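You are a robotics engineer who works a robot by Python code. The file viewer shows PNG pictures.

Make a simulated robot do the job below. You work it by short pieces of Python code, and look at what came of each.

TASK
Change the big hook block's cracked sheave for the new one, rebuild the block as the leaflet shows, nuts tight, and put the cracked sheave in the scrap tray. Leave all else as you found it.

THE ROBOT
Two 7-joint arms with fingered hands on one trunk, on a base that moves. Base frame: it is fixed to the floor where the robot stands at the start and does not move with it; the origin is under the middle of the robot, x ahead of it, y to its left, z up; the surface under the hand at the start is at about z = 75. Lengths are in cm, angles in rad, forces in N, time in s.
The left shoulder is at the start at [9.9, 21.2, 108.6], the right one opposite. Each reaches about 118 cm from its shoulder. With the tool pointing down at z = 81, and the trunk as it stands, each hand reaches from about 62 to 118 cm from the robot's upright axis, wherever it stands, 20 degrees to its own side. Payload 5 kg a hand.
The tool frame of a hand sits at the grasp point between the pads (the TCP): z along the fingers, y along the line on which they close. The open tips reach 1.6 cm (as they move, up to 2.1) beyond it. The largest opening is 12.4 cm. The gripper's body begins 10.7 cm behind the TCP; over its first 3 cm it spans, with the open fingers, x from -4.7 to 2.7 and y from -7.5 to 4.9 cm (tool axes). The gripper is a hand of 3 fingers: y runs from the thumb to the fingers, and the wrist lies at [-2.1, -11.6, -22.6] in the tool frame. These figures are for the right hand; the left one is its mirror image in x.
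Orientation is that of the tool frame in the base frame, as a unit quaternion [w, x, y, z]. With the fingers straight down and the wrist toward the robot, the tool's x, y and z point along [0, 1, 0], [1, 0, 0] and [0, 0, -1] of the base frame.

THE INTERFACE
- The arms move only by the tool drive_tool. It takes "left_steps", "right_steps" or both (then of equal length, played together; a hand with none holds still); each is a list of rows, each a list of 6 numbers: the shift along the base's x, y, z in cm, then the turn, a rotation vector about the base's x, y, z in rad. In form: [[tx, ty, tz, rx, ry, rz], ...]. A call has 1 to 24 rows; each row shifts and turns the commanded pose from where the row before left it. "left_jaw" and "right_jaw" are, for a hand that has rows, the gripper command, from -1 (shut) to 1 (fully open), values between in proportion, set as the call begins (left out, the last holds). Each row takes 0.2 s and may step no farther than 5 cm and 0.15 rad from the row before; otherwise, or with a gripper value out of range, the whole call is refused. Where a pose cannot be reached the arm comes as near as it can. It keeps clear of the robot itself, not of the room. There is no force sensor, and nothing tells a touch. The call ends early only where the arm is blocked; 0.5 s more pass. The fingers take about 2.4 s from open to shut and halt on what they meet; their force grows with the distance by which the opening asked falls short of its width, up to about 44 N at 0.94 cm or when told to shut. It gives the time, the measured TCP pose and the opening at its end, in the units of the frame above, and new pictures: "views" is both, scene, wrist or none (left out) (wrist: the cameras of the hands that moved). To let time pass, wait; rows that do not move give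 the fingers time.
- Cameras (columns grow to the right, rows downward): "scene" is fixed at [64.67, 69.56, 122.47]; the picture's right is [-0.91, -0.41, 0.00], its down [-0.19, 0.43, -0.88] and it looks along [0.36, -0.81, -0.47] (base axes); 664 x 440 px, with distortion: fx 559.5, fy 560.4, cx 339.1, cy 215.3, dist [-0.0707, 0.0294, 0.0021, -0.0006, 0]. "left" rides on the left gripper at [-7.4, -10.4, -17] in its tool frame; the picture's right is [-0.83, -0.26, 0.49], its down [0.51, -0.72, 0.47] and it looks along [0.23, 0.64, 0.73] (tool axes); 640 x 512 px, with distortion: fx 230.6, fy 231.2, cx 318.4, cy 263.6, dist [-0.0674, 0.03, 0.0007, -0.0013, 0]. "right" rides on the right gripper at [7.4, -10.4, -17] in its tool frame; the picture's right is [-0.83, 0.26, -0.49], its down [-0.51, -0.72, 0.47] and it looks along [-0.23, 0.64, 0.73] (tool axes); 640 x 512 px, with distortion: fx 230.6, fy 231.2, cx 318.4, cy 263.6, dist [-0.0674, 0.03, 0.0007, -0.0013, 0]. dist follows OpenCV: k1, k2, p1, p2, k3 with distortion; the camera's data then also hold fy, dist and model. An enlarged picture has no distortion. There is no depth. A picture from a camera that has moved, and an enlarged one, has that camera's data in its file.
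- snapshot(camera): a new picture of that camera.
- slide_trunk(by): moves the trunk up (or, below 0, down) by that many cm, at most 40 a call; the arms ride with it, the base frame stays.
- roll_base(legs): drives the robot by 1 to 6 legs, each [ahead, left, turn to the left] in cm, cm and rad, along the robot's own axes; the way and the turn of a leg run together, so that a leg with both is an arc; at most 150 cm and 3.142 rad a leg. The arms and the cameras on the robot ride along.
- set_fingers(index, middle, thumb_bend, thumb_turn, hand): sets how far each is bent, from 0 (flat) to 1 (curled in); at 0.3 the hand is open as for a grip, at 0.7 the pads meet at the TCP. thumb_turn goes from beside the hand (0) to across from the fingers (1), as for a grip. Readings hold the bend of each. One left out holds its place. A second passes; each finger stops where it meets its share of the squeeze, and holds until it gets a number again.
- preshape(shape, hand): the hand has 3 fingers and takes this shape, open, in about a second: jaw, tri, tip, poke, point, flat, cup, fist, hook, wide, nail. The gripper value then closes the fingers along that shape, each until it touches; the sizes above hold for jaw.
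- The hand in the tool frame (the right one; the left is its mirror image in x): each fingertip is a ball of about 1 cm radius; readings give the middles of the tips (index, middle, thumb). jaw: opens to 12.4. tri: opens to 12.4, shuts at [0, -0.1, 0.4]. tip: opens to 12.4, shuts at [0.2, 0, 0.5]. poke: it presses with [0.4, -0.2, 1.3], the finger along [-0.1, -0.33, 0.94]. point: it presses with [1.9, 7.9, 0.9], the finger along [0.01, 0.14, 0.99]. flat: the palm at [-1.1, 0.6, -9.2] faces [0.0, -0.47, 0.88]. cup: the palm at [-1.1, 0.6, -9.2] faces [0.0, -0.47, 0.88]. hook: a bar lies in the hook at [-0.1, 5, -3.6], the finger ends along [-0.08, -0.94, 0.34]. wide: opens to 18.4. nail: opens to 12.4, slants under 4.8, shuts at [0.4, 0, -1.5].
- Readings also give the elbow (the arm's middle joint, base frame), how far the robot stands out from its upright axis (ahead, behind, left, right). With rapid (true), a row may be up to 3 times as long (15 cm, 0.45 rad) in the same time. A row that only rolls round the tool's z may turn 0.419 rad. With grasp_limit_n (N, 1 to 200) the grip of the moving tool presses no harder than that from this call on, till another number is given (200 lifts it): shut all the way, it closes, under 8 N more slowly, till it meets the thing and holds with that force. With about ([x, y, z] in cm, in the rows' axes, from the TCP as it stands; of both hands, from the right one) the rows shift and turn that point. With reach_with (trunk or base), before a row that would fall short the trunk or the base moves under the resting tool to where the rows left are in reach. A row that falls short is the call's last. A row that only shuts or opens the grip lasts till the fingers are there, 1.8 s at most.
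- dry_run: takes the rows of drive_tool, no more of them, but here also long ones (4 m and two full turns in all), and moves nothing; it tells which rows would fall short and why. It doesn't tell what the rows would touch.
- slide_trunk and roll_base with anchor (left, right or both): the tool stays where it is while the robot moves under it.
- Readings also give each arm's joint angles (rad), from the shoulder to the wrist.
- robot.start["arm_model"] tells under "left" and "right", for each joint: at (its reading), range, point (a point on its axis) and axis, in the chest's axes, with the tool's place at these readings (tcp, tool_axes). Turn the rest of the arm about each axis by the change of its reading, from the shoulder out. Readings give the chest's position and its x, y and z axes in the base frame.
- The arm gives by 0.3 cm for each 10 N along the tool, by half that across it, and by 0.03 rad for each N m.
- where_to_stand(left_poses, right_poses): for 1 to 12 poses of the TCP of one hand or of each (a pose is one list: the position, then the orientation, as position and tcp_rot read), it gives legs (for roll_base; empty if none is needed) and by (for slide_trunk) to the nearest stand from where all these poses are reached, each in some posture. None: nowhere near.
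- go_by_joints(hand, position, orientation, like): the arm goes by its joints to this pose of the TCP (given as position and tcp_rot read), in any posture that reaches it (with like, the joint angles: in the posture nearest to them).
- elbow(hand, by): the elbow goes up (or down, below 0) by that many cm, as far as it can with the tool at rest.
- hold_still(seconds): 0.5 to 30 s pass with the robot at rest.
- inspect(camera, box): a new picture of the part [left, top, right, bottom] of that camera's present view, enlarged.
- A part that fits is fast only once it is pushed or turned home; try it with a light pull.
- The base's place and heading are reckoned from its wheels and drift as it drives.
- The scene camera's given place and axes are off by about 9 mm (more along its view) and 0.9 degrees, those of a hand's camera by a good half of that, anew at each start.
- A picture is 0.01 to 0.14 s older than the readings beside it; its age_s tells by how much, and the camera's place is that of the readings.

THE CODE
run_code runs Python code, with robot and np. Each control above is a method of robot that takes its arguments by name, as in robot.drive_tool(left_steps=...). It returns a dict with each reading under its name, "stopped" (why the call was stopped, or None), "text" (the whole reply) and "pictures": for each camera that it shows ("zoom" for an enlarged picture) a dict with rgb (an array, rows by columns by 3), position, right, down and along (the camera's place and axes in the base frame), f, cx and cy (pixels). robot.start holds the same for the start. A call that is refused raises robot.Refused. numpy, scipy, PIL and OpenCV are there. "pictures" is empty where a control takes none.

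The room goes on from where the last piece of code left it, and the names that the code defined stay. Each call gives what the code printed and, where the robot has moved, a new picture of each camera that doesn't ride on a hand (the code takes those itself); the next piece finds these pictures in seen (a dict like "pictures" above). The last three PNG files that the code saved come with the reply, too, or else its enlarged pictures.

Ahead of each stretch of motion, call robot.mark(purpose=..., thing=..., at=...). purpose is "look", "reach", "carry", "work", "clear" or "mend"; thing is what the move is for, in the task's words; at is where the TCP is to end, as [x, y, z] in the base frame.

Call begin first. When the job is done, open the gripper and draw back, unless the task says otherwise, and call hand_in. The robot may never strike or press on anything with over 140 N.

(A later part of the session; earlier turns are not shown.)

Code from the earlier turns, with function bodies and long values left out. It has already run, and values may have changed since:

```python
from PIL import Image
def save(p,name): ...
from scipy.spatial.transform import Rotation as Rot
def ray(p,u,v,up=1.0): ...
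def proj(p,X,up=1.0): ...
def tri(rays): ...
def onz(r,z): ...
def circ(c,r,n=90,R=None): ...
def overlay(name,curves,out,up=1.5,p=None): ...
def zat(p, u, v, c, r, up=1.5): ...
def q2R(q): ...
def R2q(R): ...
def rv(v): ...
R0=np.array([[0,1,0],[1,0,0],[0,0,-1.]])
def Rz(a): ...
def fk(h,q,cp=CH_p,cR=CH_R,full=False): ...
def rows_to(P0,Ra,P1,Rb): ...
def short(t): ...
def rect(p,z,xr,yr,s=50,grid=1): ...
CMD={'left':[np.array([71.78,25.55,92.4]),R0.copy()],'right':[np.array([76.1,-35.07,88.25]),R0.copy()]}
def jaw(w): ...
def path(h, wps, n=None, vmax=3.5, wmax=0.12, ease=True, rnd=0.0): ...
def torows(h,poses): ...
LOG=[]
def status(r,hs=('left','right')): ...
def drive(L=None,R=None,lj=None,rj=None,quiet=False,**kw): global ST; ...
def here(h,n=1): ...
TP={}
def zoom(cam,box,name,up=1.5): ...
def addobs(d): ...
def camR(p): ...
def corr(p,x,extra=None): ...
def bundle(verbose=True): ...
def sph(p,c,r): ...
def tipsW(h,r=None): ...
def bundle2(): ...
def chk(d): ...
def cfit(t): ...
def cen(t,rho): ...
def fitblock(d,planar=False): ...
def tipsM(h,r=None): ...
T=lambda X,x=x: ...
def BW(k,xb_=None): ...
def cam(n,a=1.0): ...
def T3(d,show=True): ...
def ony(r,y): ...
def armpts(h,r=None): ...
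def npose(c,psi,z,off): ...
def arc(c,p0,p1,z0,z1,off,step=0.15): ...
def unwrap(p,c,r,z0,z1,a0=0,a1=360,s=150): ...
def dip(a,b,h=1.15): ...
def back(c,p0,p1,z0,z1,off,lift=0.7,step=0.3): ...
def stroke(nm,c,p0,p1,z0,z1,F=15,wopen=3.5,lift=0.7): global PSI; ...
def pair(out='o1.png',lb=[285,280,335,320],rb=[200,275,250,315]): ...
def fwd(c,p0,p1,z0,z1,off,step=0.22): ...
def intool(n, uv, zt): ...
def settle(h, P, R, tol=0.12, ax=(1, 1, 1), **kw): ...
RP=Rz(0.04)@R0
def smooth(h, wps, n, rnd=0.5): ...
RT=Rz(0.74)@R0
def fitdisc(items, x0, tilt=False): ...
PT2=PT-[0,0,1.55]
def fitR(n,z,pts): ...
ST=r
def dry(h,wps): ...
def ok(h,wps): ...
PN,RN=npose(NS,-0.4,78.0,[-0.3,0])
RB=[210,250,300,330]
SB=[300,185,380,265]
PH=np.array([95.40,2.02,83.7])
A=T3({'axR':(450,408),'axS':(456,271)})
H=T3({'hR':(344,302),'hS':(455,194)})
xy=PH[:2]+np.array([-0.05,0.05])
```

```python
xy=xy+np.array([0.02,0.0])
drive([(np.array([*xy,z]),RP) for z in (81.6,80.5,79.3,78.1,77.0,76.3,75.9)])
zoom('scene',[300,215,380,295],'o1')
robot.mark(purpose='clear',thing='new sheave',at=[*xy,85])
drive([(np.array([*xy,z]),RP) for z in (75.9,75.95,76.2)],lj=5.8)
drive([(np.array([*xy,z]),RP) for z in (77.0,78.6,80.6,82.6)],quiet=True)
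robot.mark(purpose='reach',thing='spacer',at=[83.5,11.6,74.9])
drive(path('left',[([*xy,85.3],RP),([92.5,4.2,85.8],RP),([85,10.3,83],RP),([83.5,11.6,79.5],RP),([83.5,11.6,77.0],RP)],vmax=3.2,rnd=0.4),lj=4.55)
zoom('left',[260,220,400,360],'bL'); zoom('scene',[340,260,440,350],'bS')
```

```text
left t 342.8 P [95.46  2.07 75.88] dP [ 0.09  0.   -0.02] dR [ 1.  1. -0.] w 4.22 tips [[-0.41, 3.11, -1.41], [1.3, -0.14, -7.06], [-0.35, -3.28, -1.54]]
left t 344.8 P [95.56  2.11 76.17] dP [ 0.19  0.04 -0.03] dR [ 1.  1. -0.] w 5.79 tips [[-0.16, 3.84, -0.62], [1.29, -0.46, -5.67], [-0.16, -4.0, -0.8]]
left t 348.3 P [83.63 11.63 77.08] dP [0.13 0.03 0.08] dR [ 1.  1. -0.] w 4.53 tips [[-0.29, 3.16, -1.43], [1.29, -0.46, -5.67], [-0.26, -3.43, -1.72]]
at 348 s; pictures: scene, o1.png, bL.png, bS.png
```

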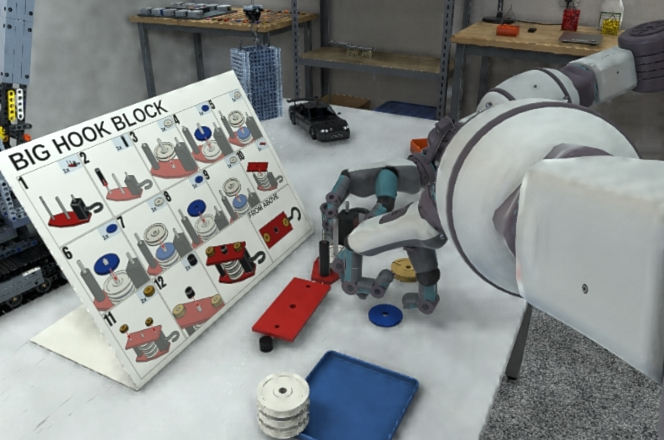

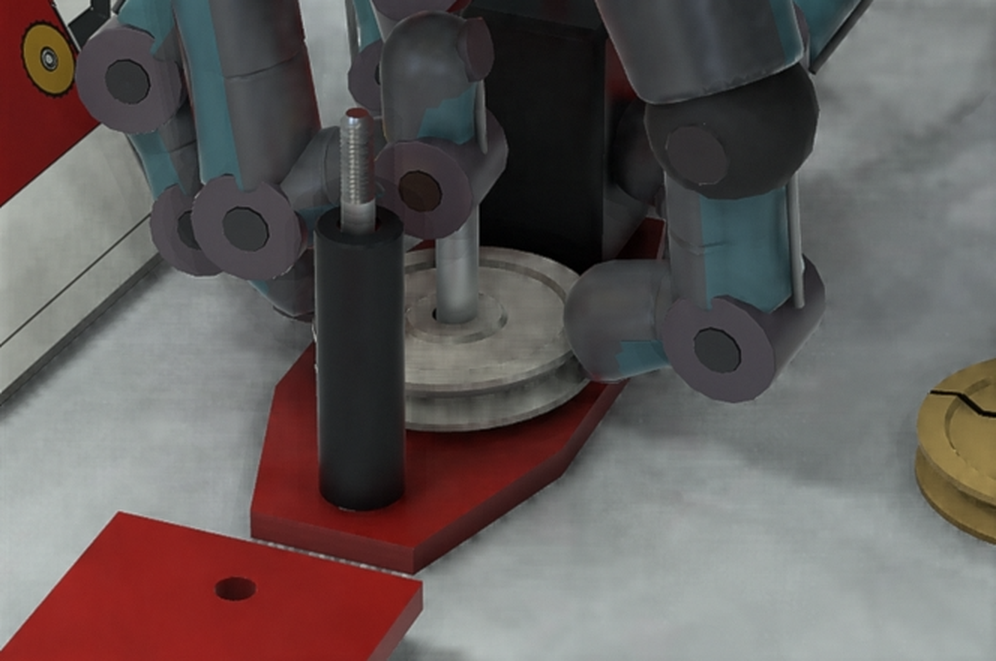

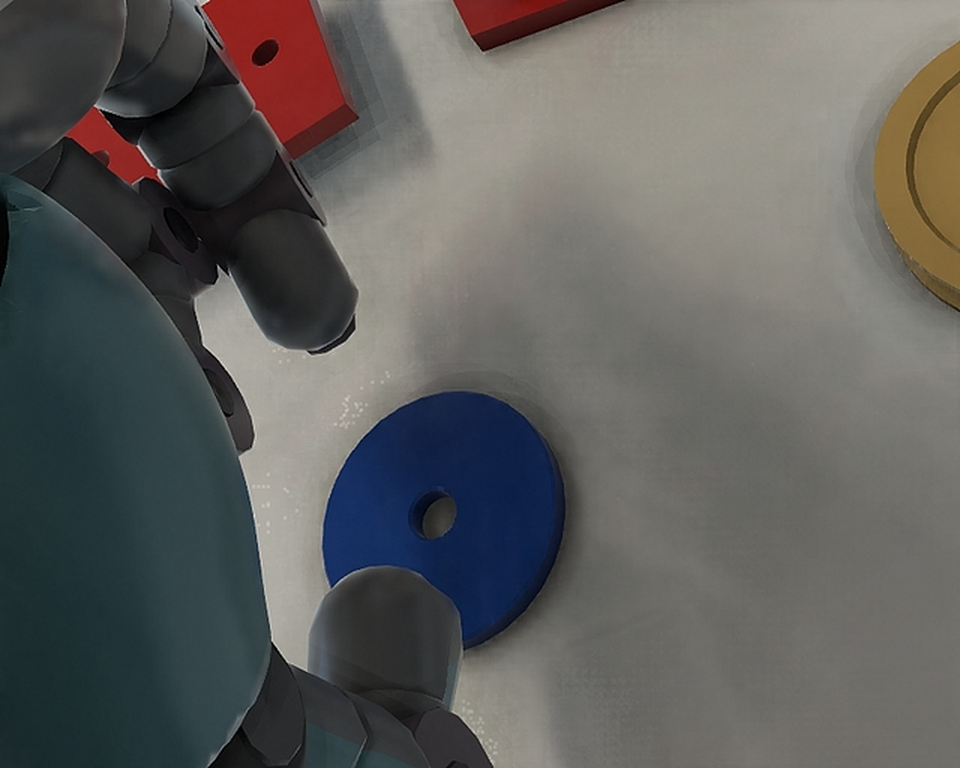

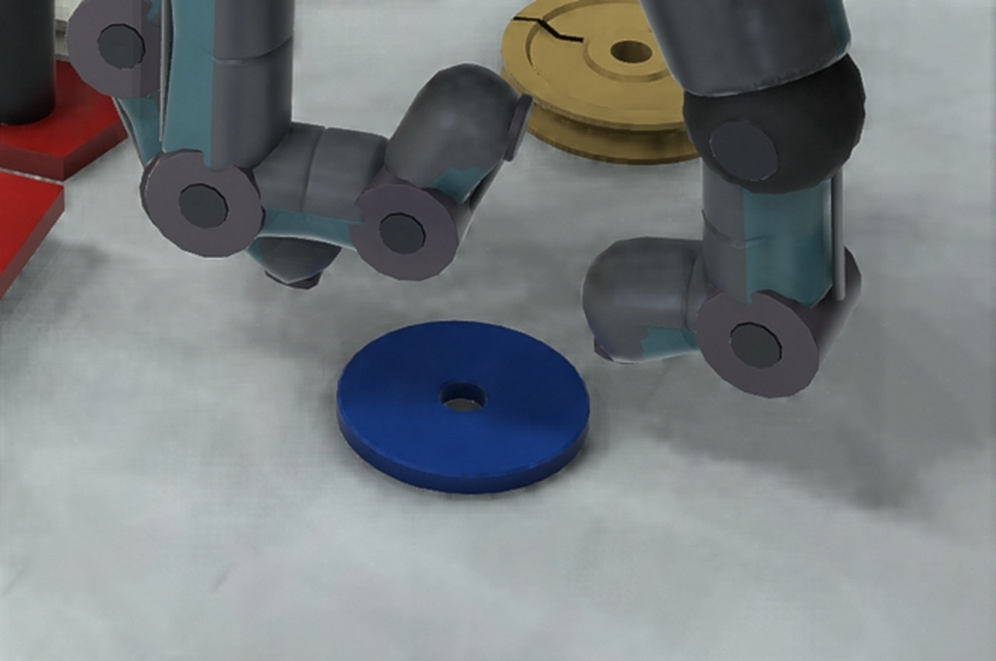

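```python
X=T3({'bL':(432,514),'bS':(464,396)})
Pm,Rm=TP['bL'][2:]; XL=onz(ray(cam('bL'),432,514,1.5),75.5); e=Rm.T@(XL-Pm); print(XL,e,Rm.T@(X-Pm))
xy=CMD['left'][0][:2]+(Rm@np.array([e[0]+0.3,e[1],0]))[:2]; print(xy)
assert np.abs(xy-CMD['left'][0][:2]).max()<0.4
drive([(np.array([*xy,z]),RP) for z in (76.3,75.5,75.0,74.8)])
settle('left',[0,0,74.8],RP,tol=0.1,ax=(0,0,1))
drive(here('left'),lj=0,grasp_limit_n=5)
robot.mark(purpose='carry',thing='spacer',at=[95.4,2.0,76.5])
drive([(np.array([*xy,z]),RP) for z in (75.5,76.3,77.1)])
zoom('left',[260,220,400,360],'bL'); zoom('scene',[340,260,440,350],'bS'); zoom('right',RB,'axR'); zoom('scene',SB,'axS')
Image.open('bL.png').save('o1.png');Image.open('bS.png').save('o2.png');Image.open('axR.png').save('o3.png')
```

```text
[83.6  11.5  75.45] [0.02 0.02]
[83.54 11.47 75.5 ] [-0.16 -0.09  1.58] [-0.13 -0.04  1.63]
[83.4  11.74]
left t 349.4 P [83.62 11.93 74.78] dP [ 0.22  0.19 -0.02] dR [-0.  3. -0.] w 4.53 tips [[-0.29, 3.16, -1.43], [1.29, -0.46, -5.67], [-0.26, -3.43, -1.72]]
left t 350.5 P [83.65 11.82 74.68] dP [ 0.25  0.08 -0.12] dR [ 1.  1. -0.] w 3.74 tips [[-0.42, 2.84, -1.49], [1.23, -0.4, -6.19], [-0.3, -3.13, -1.6]]
left t 351.6 P [83.63 11.7  77.04] dP [ 0.23 -0.04 -0.06] dR [ 1.  1. -0.] w 3.69 tips [[-0.41, 2.82, -1.43], [1.32, -0.38, -6.89], [-0.3, -3.0, -1.54]]
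at 352 s; pictures: scene, o1.png, o2.png, o3.png
```

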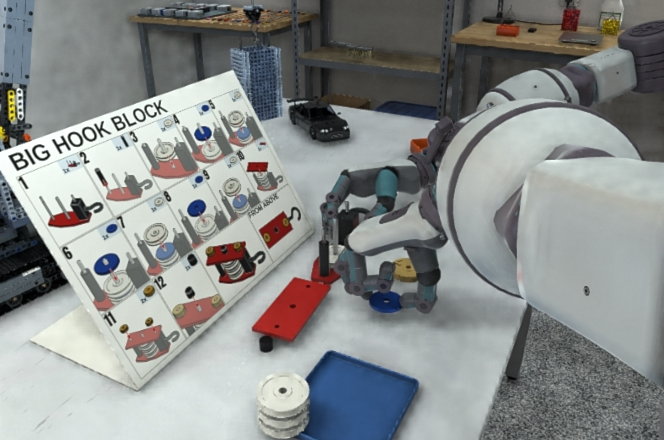

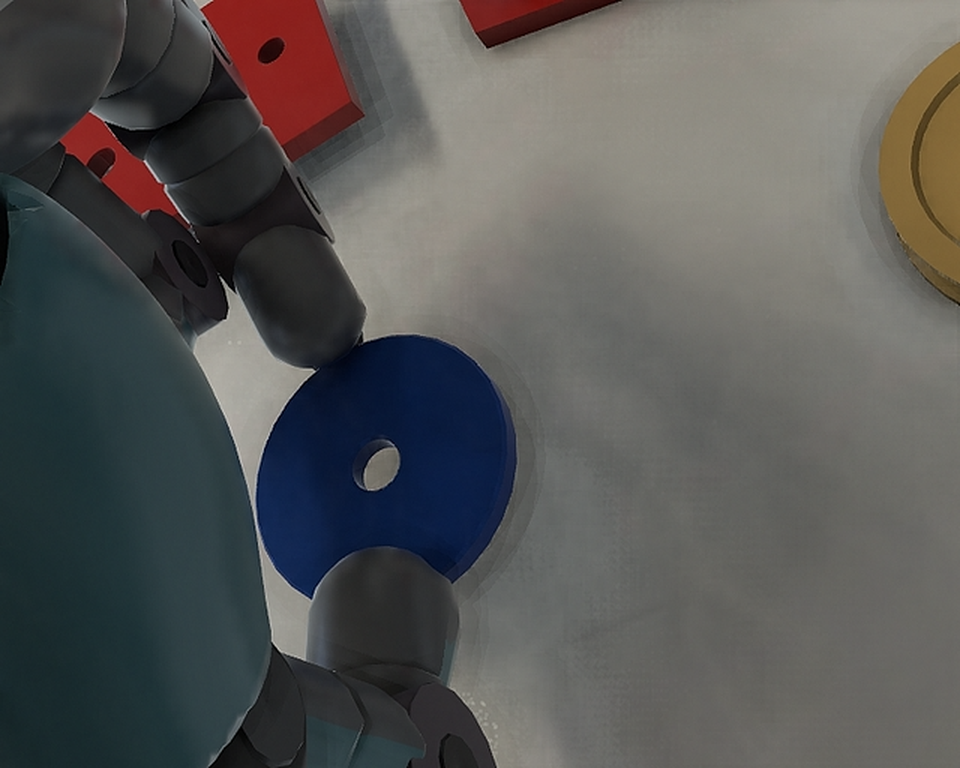

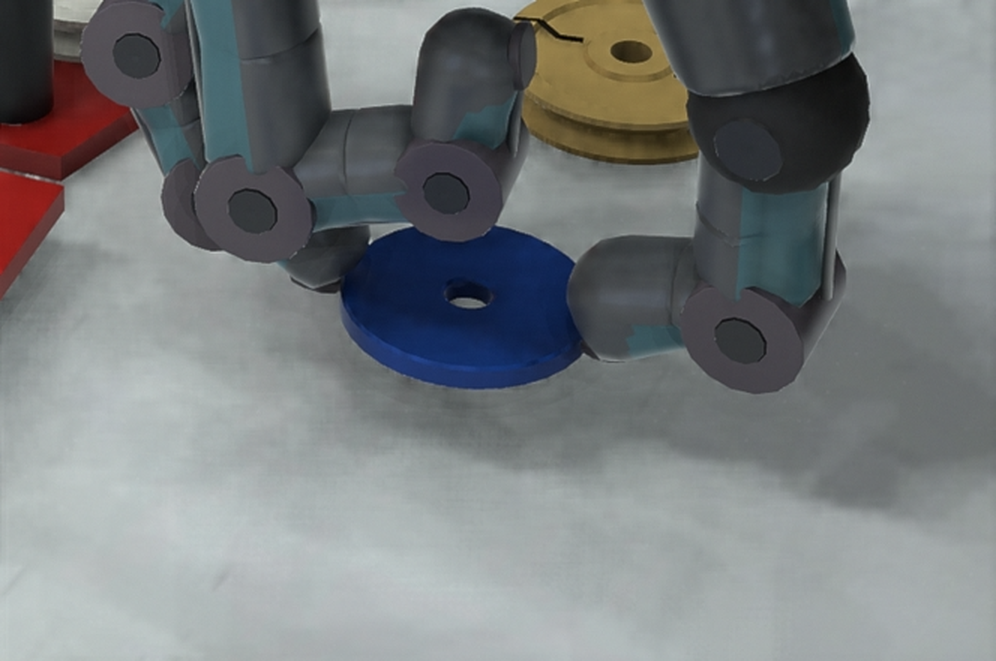

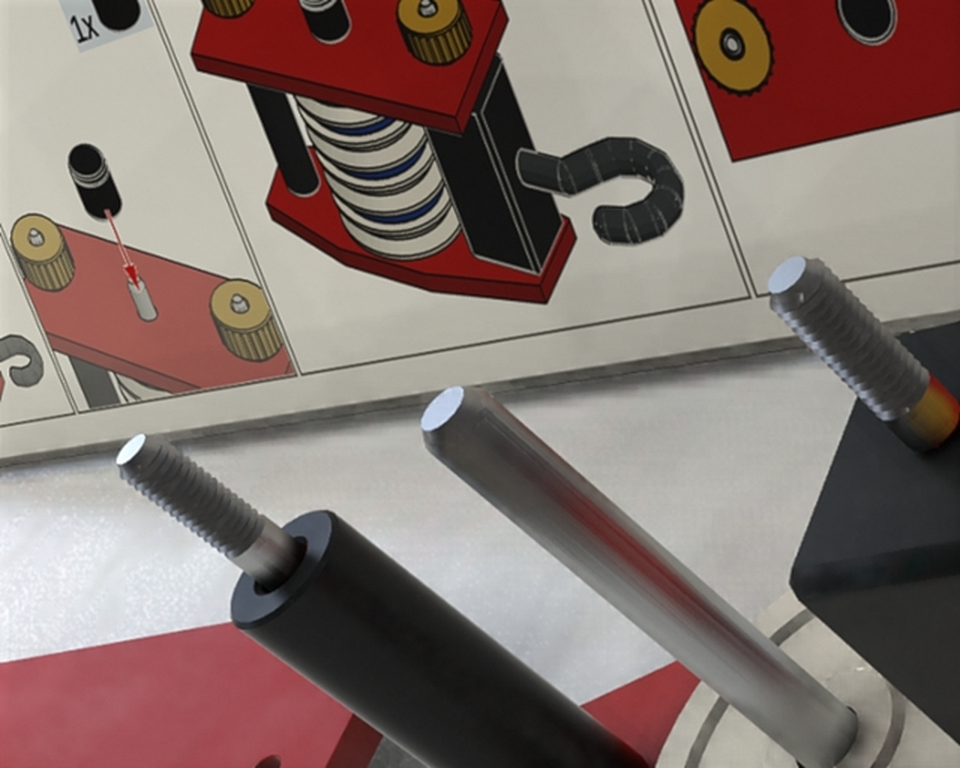

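```python
X=T3({'bL':(376,465),'bS':(469,294)}); Pm,Rm=TP['bL'][2:]; print(Rm.T@(X-Pm))
PH=np.array([95.33,2.02,83.4])
drive(path('left',[([83.8,11.4,80.0],RP),([88,8,84.6],RP),([93,3.8,85.3],RP),([95.33,2.02,84.7],RP),(PH,RP)],vmax=2.6,rnd=0.5))
zoom('right',RB,'hR'); zoom('scene',SB,'hS'); zoom('left',[280,260,360,340],'hL')
Image.fromarray(np.hstack([np.array(Image.open('axR.png'))[:700],np.array(Image.open('hR.png'))[:700]])).save('o1.png')
Image.fromarray(np.hstack([np.array(Image.open('axS.png')),np.array(Image.open('hS.png'))])).save('o2.png')
Image.open('hL.png').save('o3.png')
```

```text
[83.62 11.43 77.73] [0.01 0.01]
[-0.27 -0.02 -0.69]
left t 354.2 P [95.37  2.03 83.34] dP [ 0.04  0.01 -0.06] dR [-0.  3. -0.] w 3.69 tips [[-0.41, 2.82, -1.43], [1.32, -0.38, -6.89], [-0.3, -3.0, -1.54]]
at 354 s; pictures: scene, o1.png, o2.png, o3.png
```

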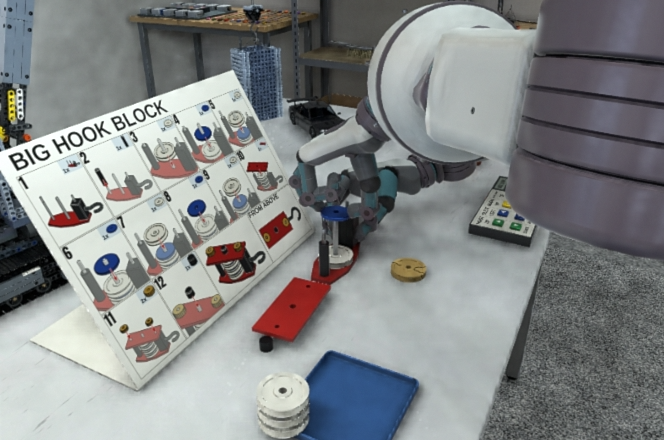

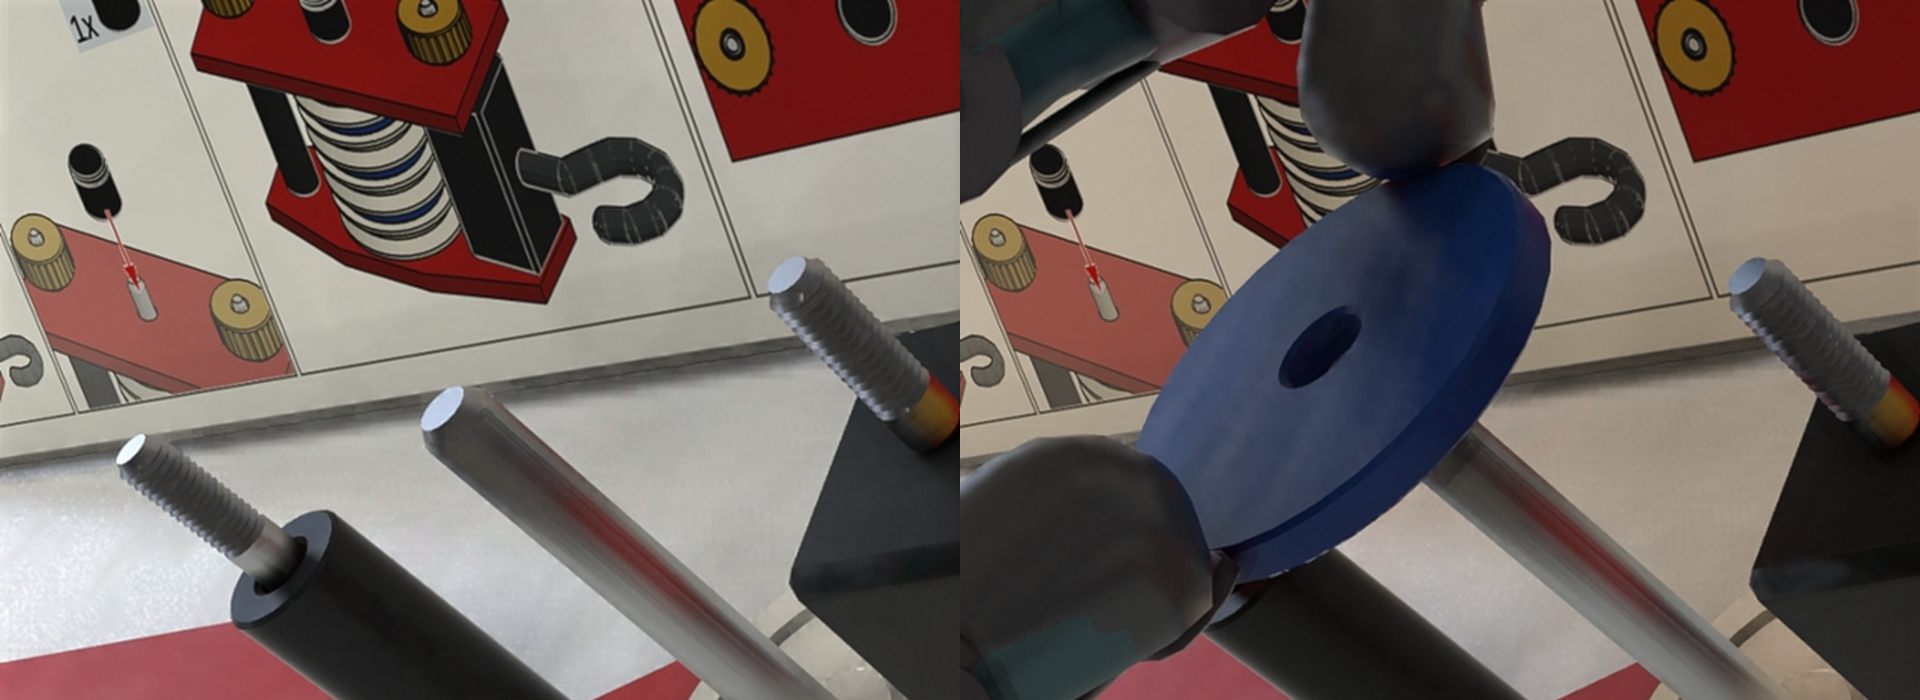

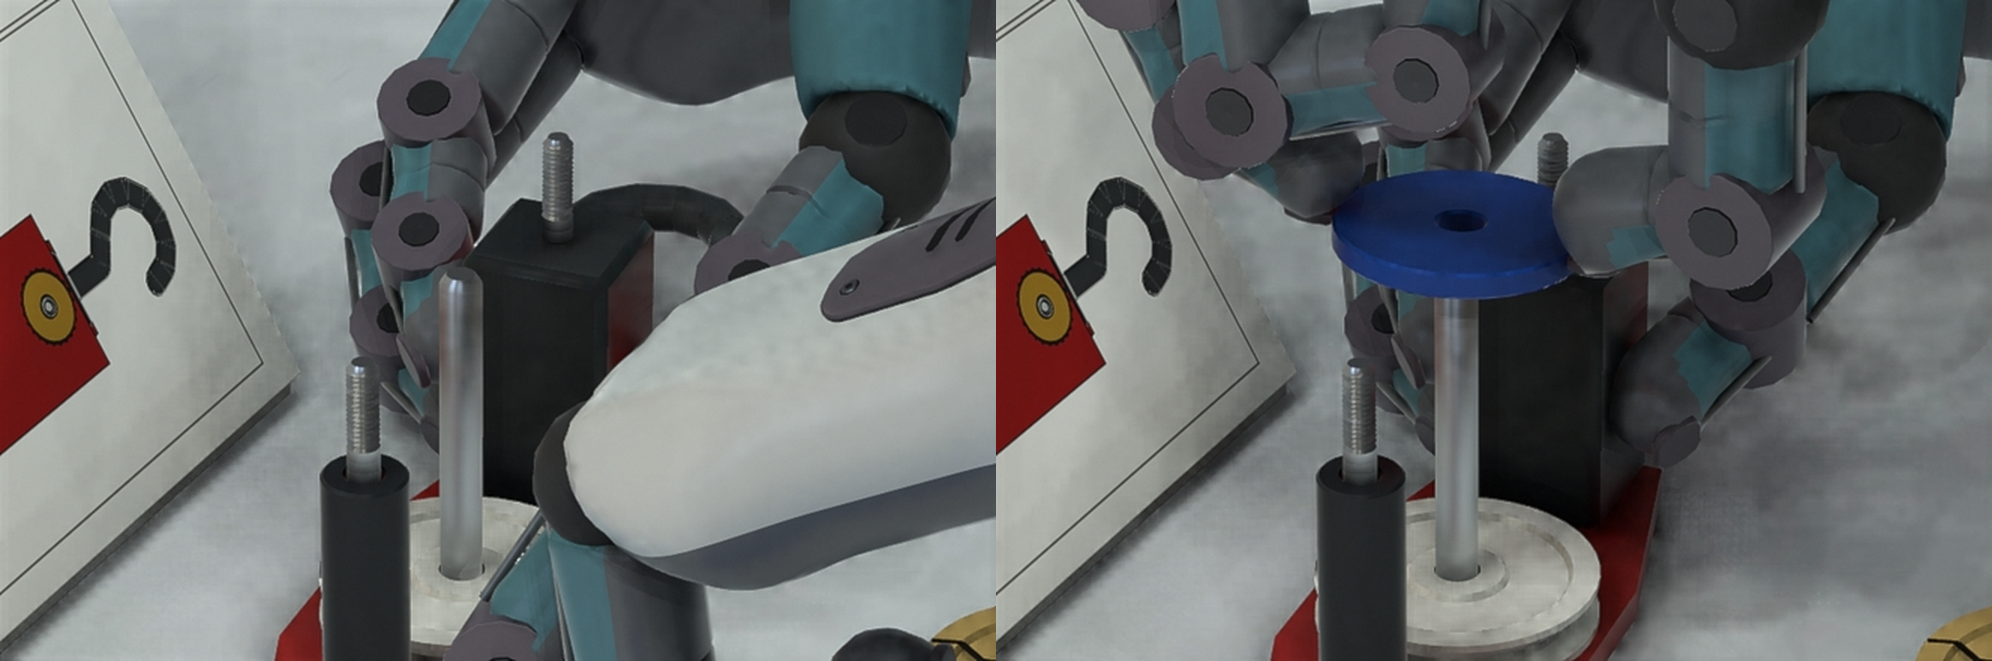

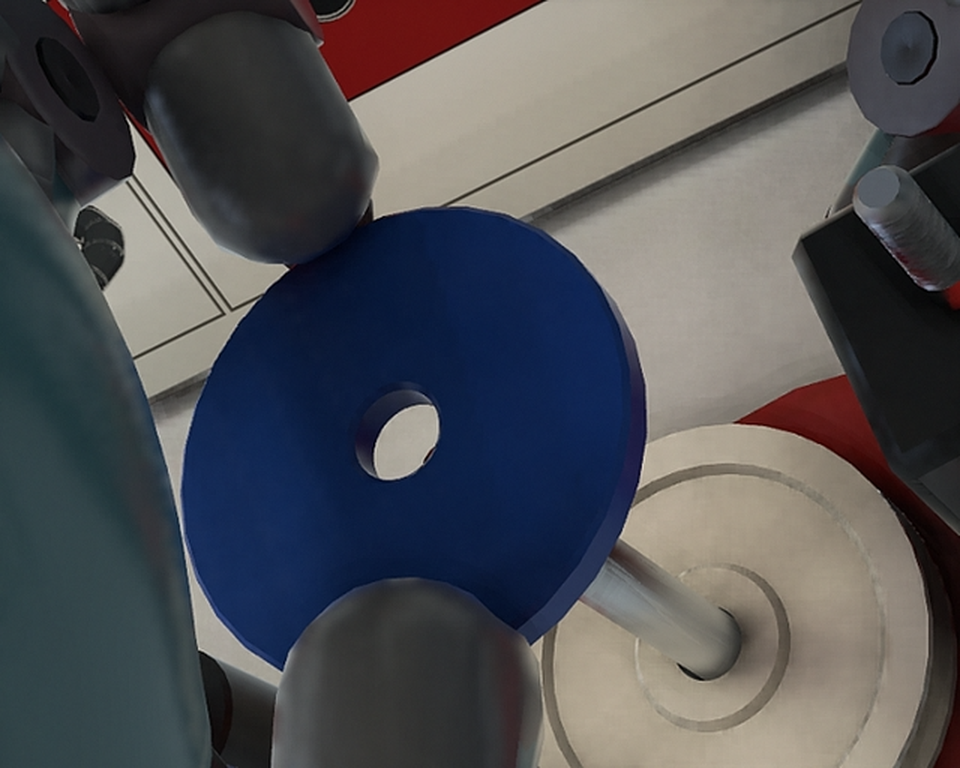

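```python
A=T3({'axR':(442,408),'axS':(459,271)}); H=T3({'hR':(360,347),'hS':(464,219)})
e=(A-H)[:2]; print(e, 'top-TCP',H[2]-ST['left_position'][2])
assert np.abs(e).max()<0.35
xy=PH[:2]+e
drive([(np.array([*xy,z]),RP) for z in (83.2,82.9,82.55,82.2)])
zoom('right',RB,'hR'); zoom('left',[280,260,360,340],'hL')
```

```text
[95.69  1.45 82.79] [0.02 0.02]
[95.59  1.44 83.88] [0.01 0.01]
[0.1  0.01] top-TCP 0.5419928546090773
left t 355.3 P [95.61  1.99 82.14] dP [ 0.18 -0.04 -0.06] dR [ 1.  1. -0.] w 3.67 tips [[-0.41, 2.82, -1.43], [1.32, -0.38, -6.89], [-0.3, -3.0, -1.54]]
at 355 s; pictures: scene, hR.png, hL.png
```

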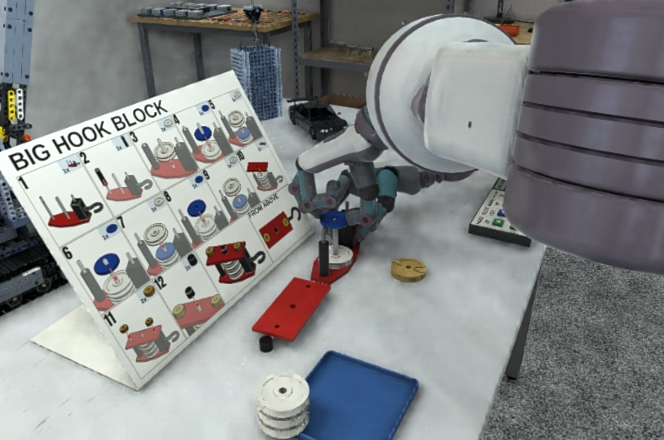

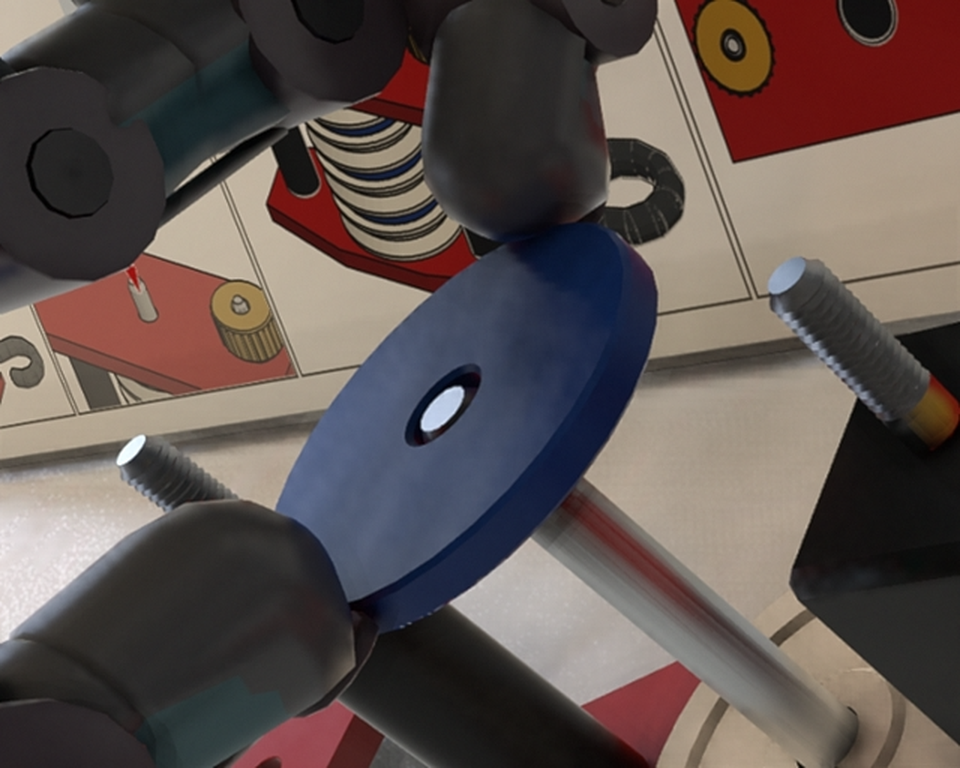

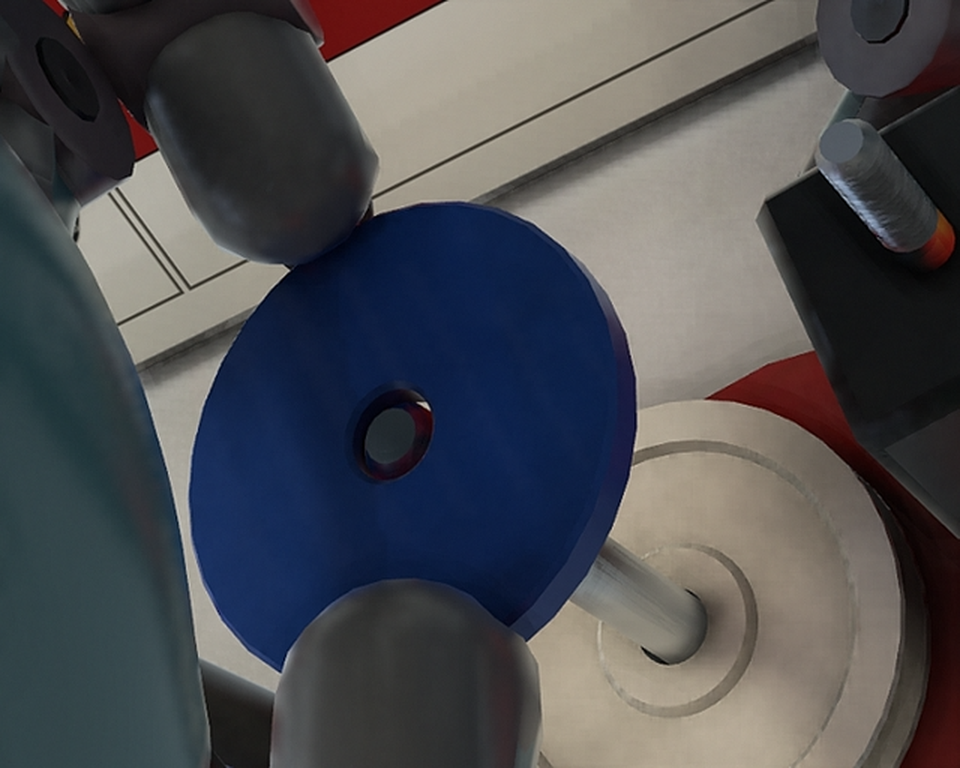

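```python
xy=xy+np.array([-0.03,-0.04])
drive([(np.array([*xy,z]),RP) for z in (81.6,80.6,79.5,78.4,77.4,76.8,76.5)])
zoom('scene',[300,215,380,295],'o1')
zoom('scene',[240,360,330,440],'pS')
```

```text
left t 357.1 P [95.54  2.06 76.49] dP [ 0.14  0.07 -0.01] dR [ 1.  1. -0.] w 3.66 tips [[-0.41, 2.82, -1.43], [1.32, -0.38, -6.89], [-0.3, -3.0, -1.54]]
at 357 s; pictures: scene, o1.png, pS.png
```

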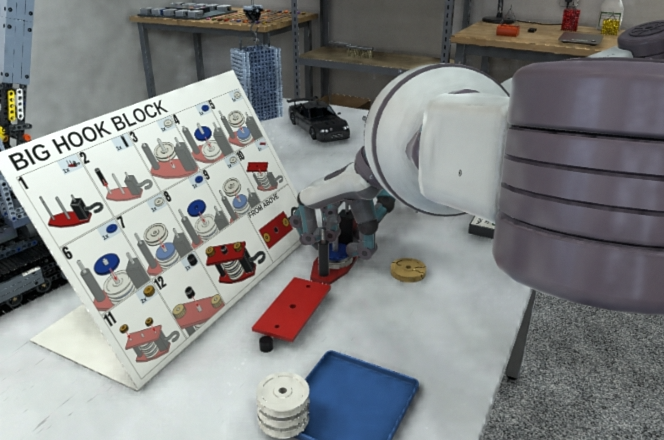

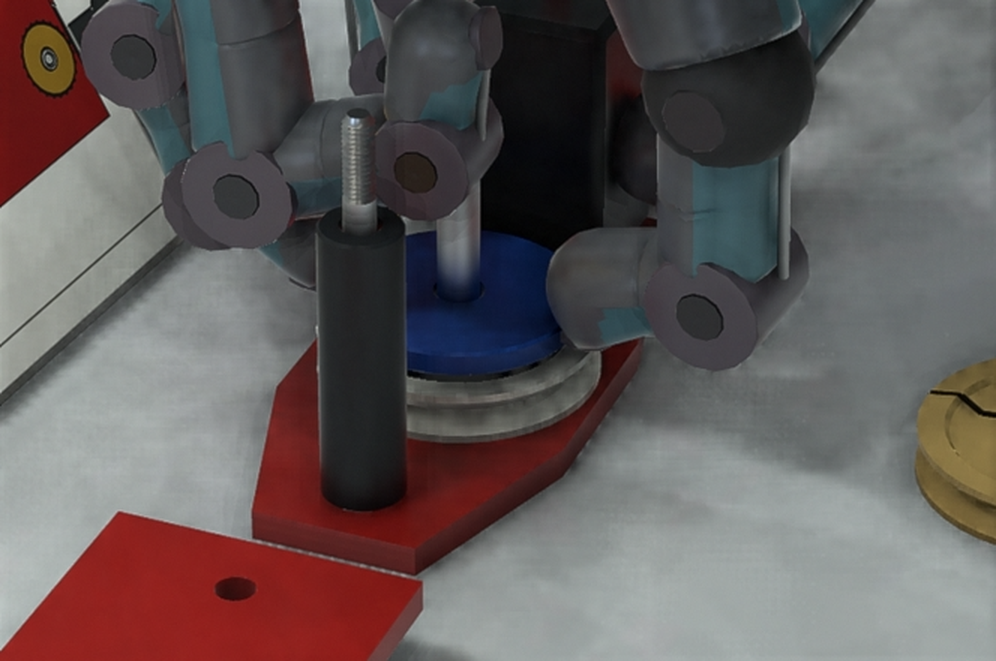

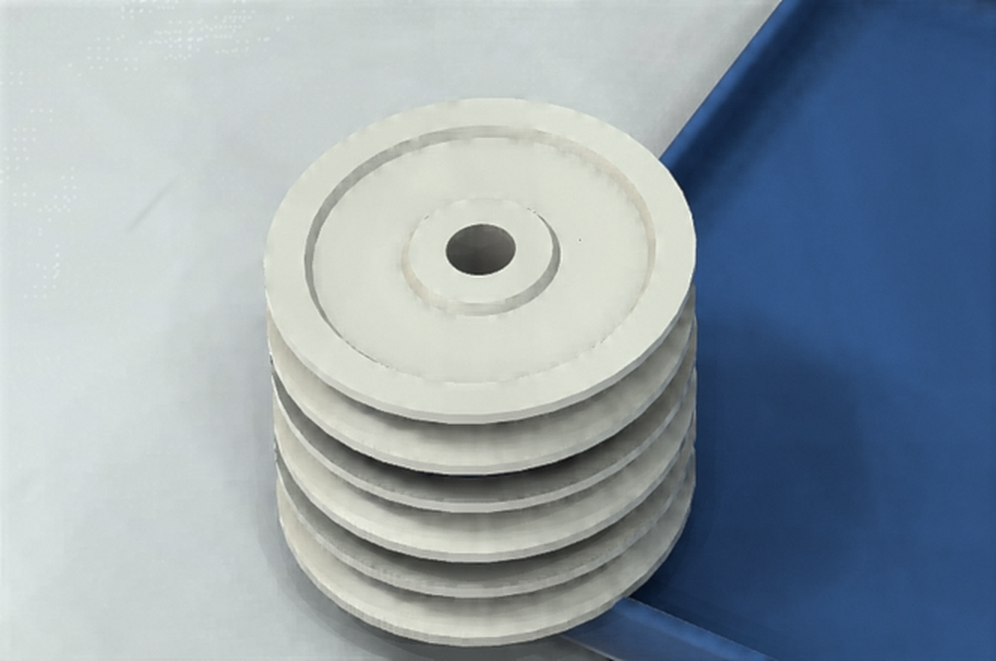

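```python
print(onz(ray(cam('pS'),480,249,1.5),79.85), PT2, Rot.from_matrix(RT@R0.T).as_rotvec())
robot.mark(purpose='clear',thing='spacer',at=[*xy,86])
drive(here('left'),lj=4.6)
drive([(np.array([*xy,z]),RP) for z in (77.2,78.8,80.9,83.0)]+[(np.array([95.2,2.3,85.3]),RP),(np.array([94.3,4.0,87.0]),RP),(np.array([93.2,6.5,87.6]),RP)],quiet=True)
robot.mark(purpose='reach',thing='pile of sheaves and spacers',at=list(PT2))
ST=robot.preshape(shape='jaw',hand='left')
PT2=np.array(PT2,float)
drive(path('left',[([88.5,28,87.0],Rz(0.62)@R0),(PT2+[0,0,8.0],RT),(PT2+[0,0,5.0],RT)],vmax=3.6,rnd=0.6),lj=7.2,grasp_limit_n=12)
zoom('left',[260,220,400,360],'bL'); zoom('scene',[220,310,350,440],'bS')
```

```text
[87.13 33.27 79.85] [87.12 33.2  77.05] [0.   0.   0.74]
left t 358.3 P [95.56  2.05 76.47] dP [ 0.16  0.06 -0.03] dR [ 1.  1. -0.] w 4.54 tips [[-0.29, 3.27, -1.43], [1.34, -0.54, -5.83], [-0.19, -3.42, -1.51]]
left t 363.9 P [87.12 33.3  82.13] dP [-0.    0.1   0.08] dR [-1.  3. -1.] w 7.18 tips [[-0.89, 4.51, 0.46], [1.59, 4.58, 0.48], [0.01, -4.68, 0.37]]
at 364 s; pictures: scene, bL.png, bS.png
```

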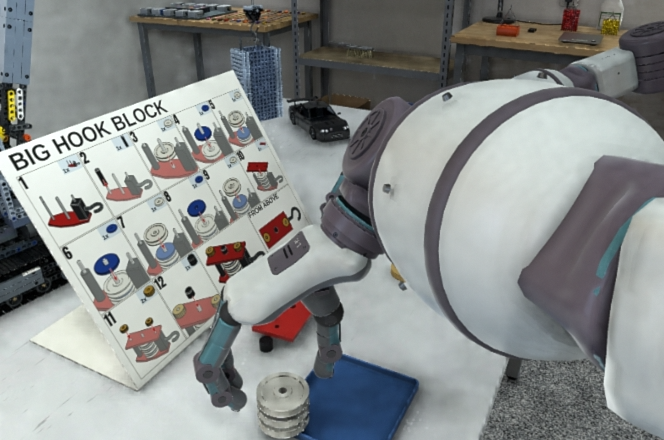

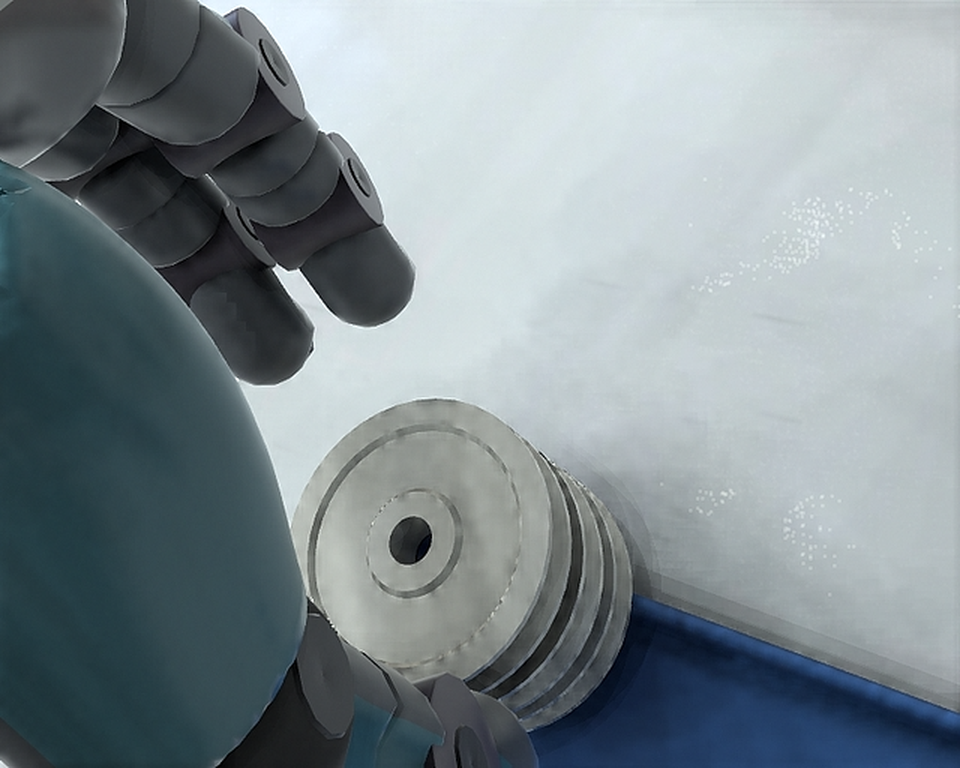

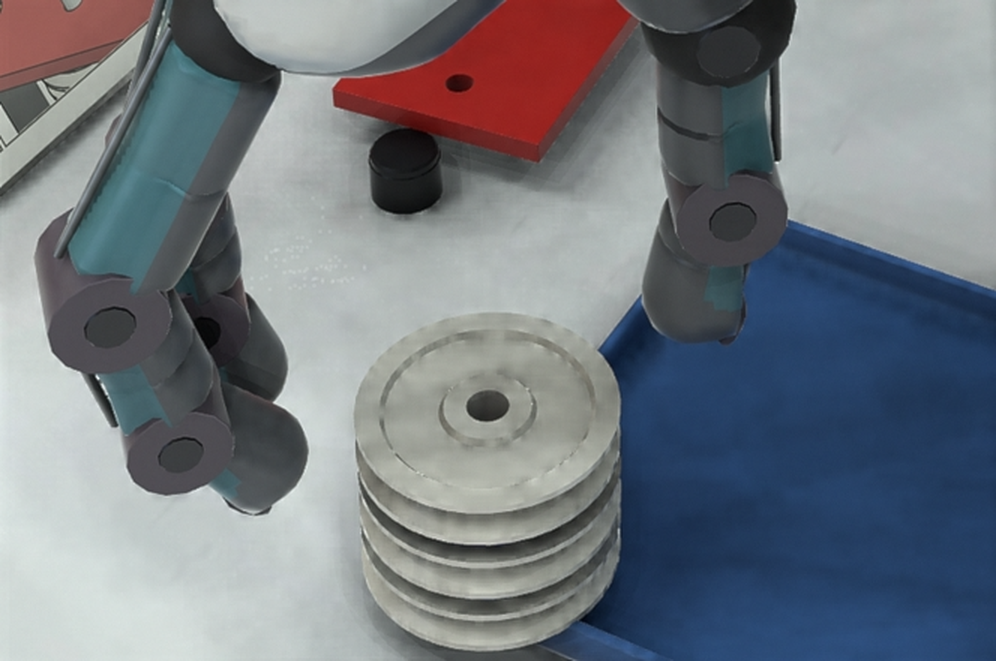

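```python
X=T3({'bL':(410,540),'bS':(487,406)}); Pm,Rm=TP['bL'][2:]; print(Rm.T@(X-Pm))
c=X.copy()
for n in ('bL','bS'):
    overlay(n,[circ(c,2.7),circ(c-[0,0,3.7],2.7),circ(c-[0,0,2.8],2.7)],n+'o.png',p=cam(n))
for c_,r_ in LOG:
    if abs(r_['left_position'][1]-33.3)<1.5 and r_['left_position'][2]<80: print(c_['left'][0],r_['t'],r_['left_position'],r_['left_grip_width'],r_['left_fingertips'])
```

```text
[86.9  33.48 80.09] [0.1 0.1]
[ 0.28 -0.03  2.04]
[87.12 33.2  78.6 ] 295.3 [87.21, 33.23, 78.48] 4.4 [[-0.97, 3.2, 0.48], [1.62, 3.25, 0.51], [0.16, -3.6, 0.35]]
[87.12 33.2  77.05] 296.6 [87.25, 33.17, 77.1] 4.42 [[-0.97, 3.2, 0.48], [1.62, 3.25, 0.51], [0.16, -3.6, 0.35]]
[87.12 33.2  77.05] 298.0 [87.24, 33.19, 77.06] 5.34 [[-0.93, 3.7, 0.5], [1.5, 3.72, 0.52], [-0.11, -3.83, 0.45]]
[87.12 33.2  77.05] 298.8 [87.25, 33.18, 77.06] 6.7 [[-0.89, 4.46, 0.51], [1.6, 4.43, 0.61], [0.0, -4.51, 0.31]]
at 364 s; pictures: bLo.png, bSo.png
```

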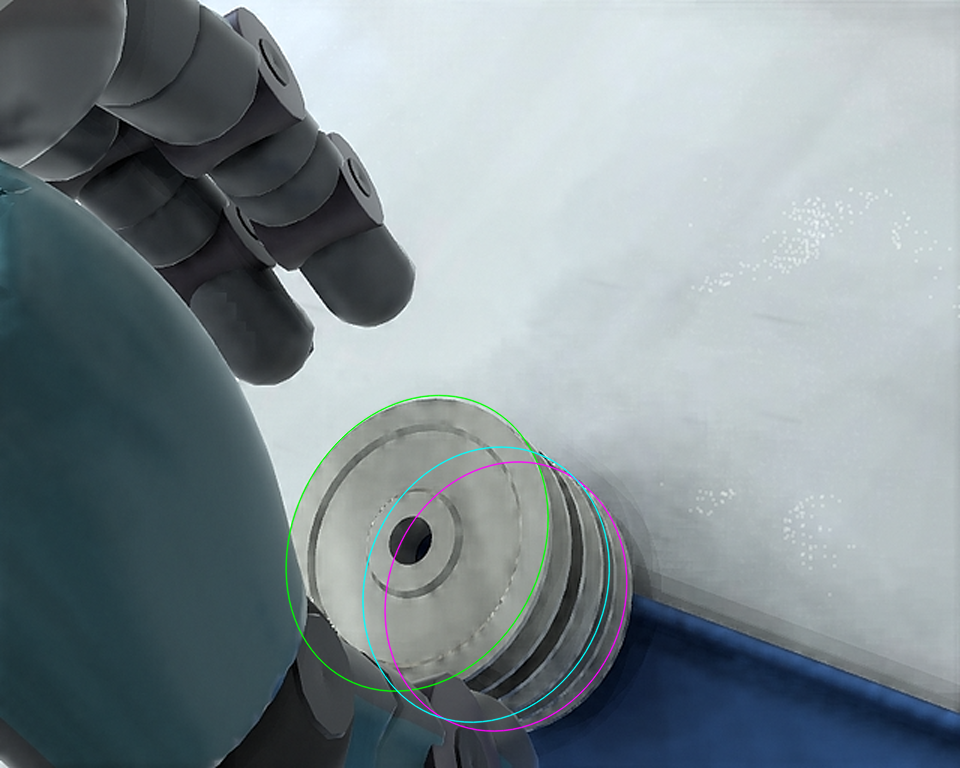

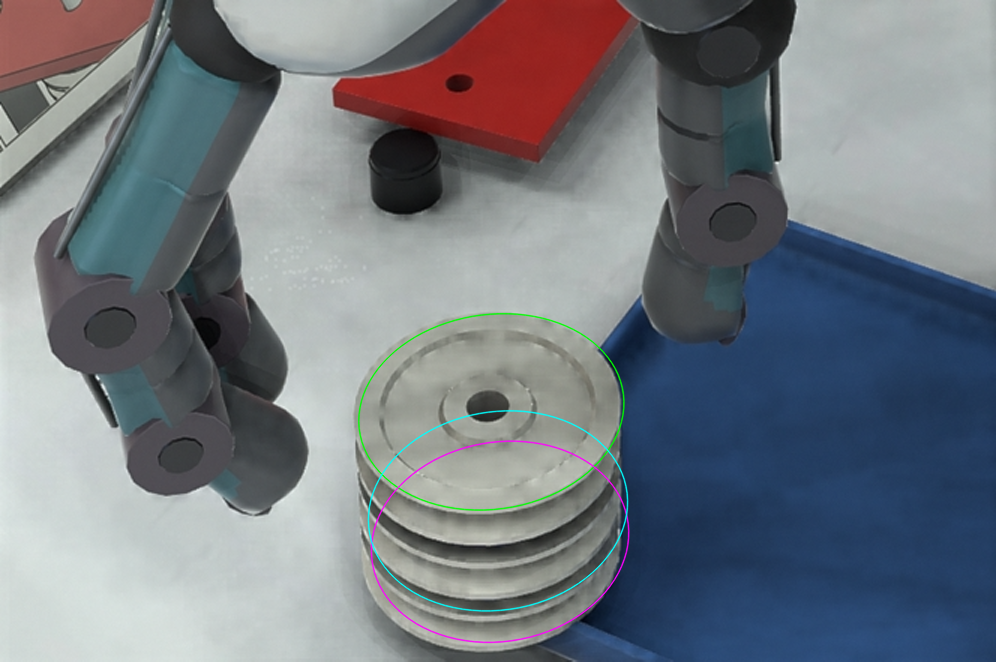

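```python
PG=PT2+np.array([0.03,0.03,0.0])
drive([(np.array([*PG[:2],z]),RT) for z in (81.2,79.9,78.6,77.6,77.15,77.0)])
settle('left',[0,0,77.03],RT,tol=0.13,ax=(0,0,1))
drive(here('left'),lj=4.0,grasp_limit_n=12)
robot.mark(purpose='carry',thing='pile of sheaves and spacers',at=[95.45,1.3,77.9])
drive([(np.array([*PG[:2],z]),RT) for z in (77.3,77.9,78.6)])
zoom('left',[240,220,380,360],'bL'); zoom('scene',[220,330,340,440],'bS')
```

```text
left t 365.3 P [87.36 33.32 77.  ] dP [0.21 0.09 0.  ] dR [-1.  3. -1.] w 7.18 tips [[-0.89, 4.51, 0.46], [1.59, 4.58, 0.48], [0.01, -4.68, 0.37]]
left t 366.8 P [87.35 33.32 77.03] dP [0.2  0.09 0.03] dR [-1.  3. -1.] w 4.38 tips [[-0.91, 3.02, 0.46], [1.53, 3.18, 0.48], [-0.04, -3.43, 0.31]]
left t 367.8 P [87.25 33.17 78.55] dP [ 0.1  -0.06 -0.05] dR [-2.  1. -1.] w 4.27 tips [[-0.91, 3.02, 0.46], [1.61, 3.11, 0.44], [0.03, -3.36, 0.46]]
at 368 s; pictures: scene, bL.png, bS.png
```

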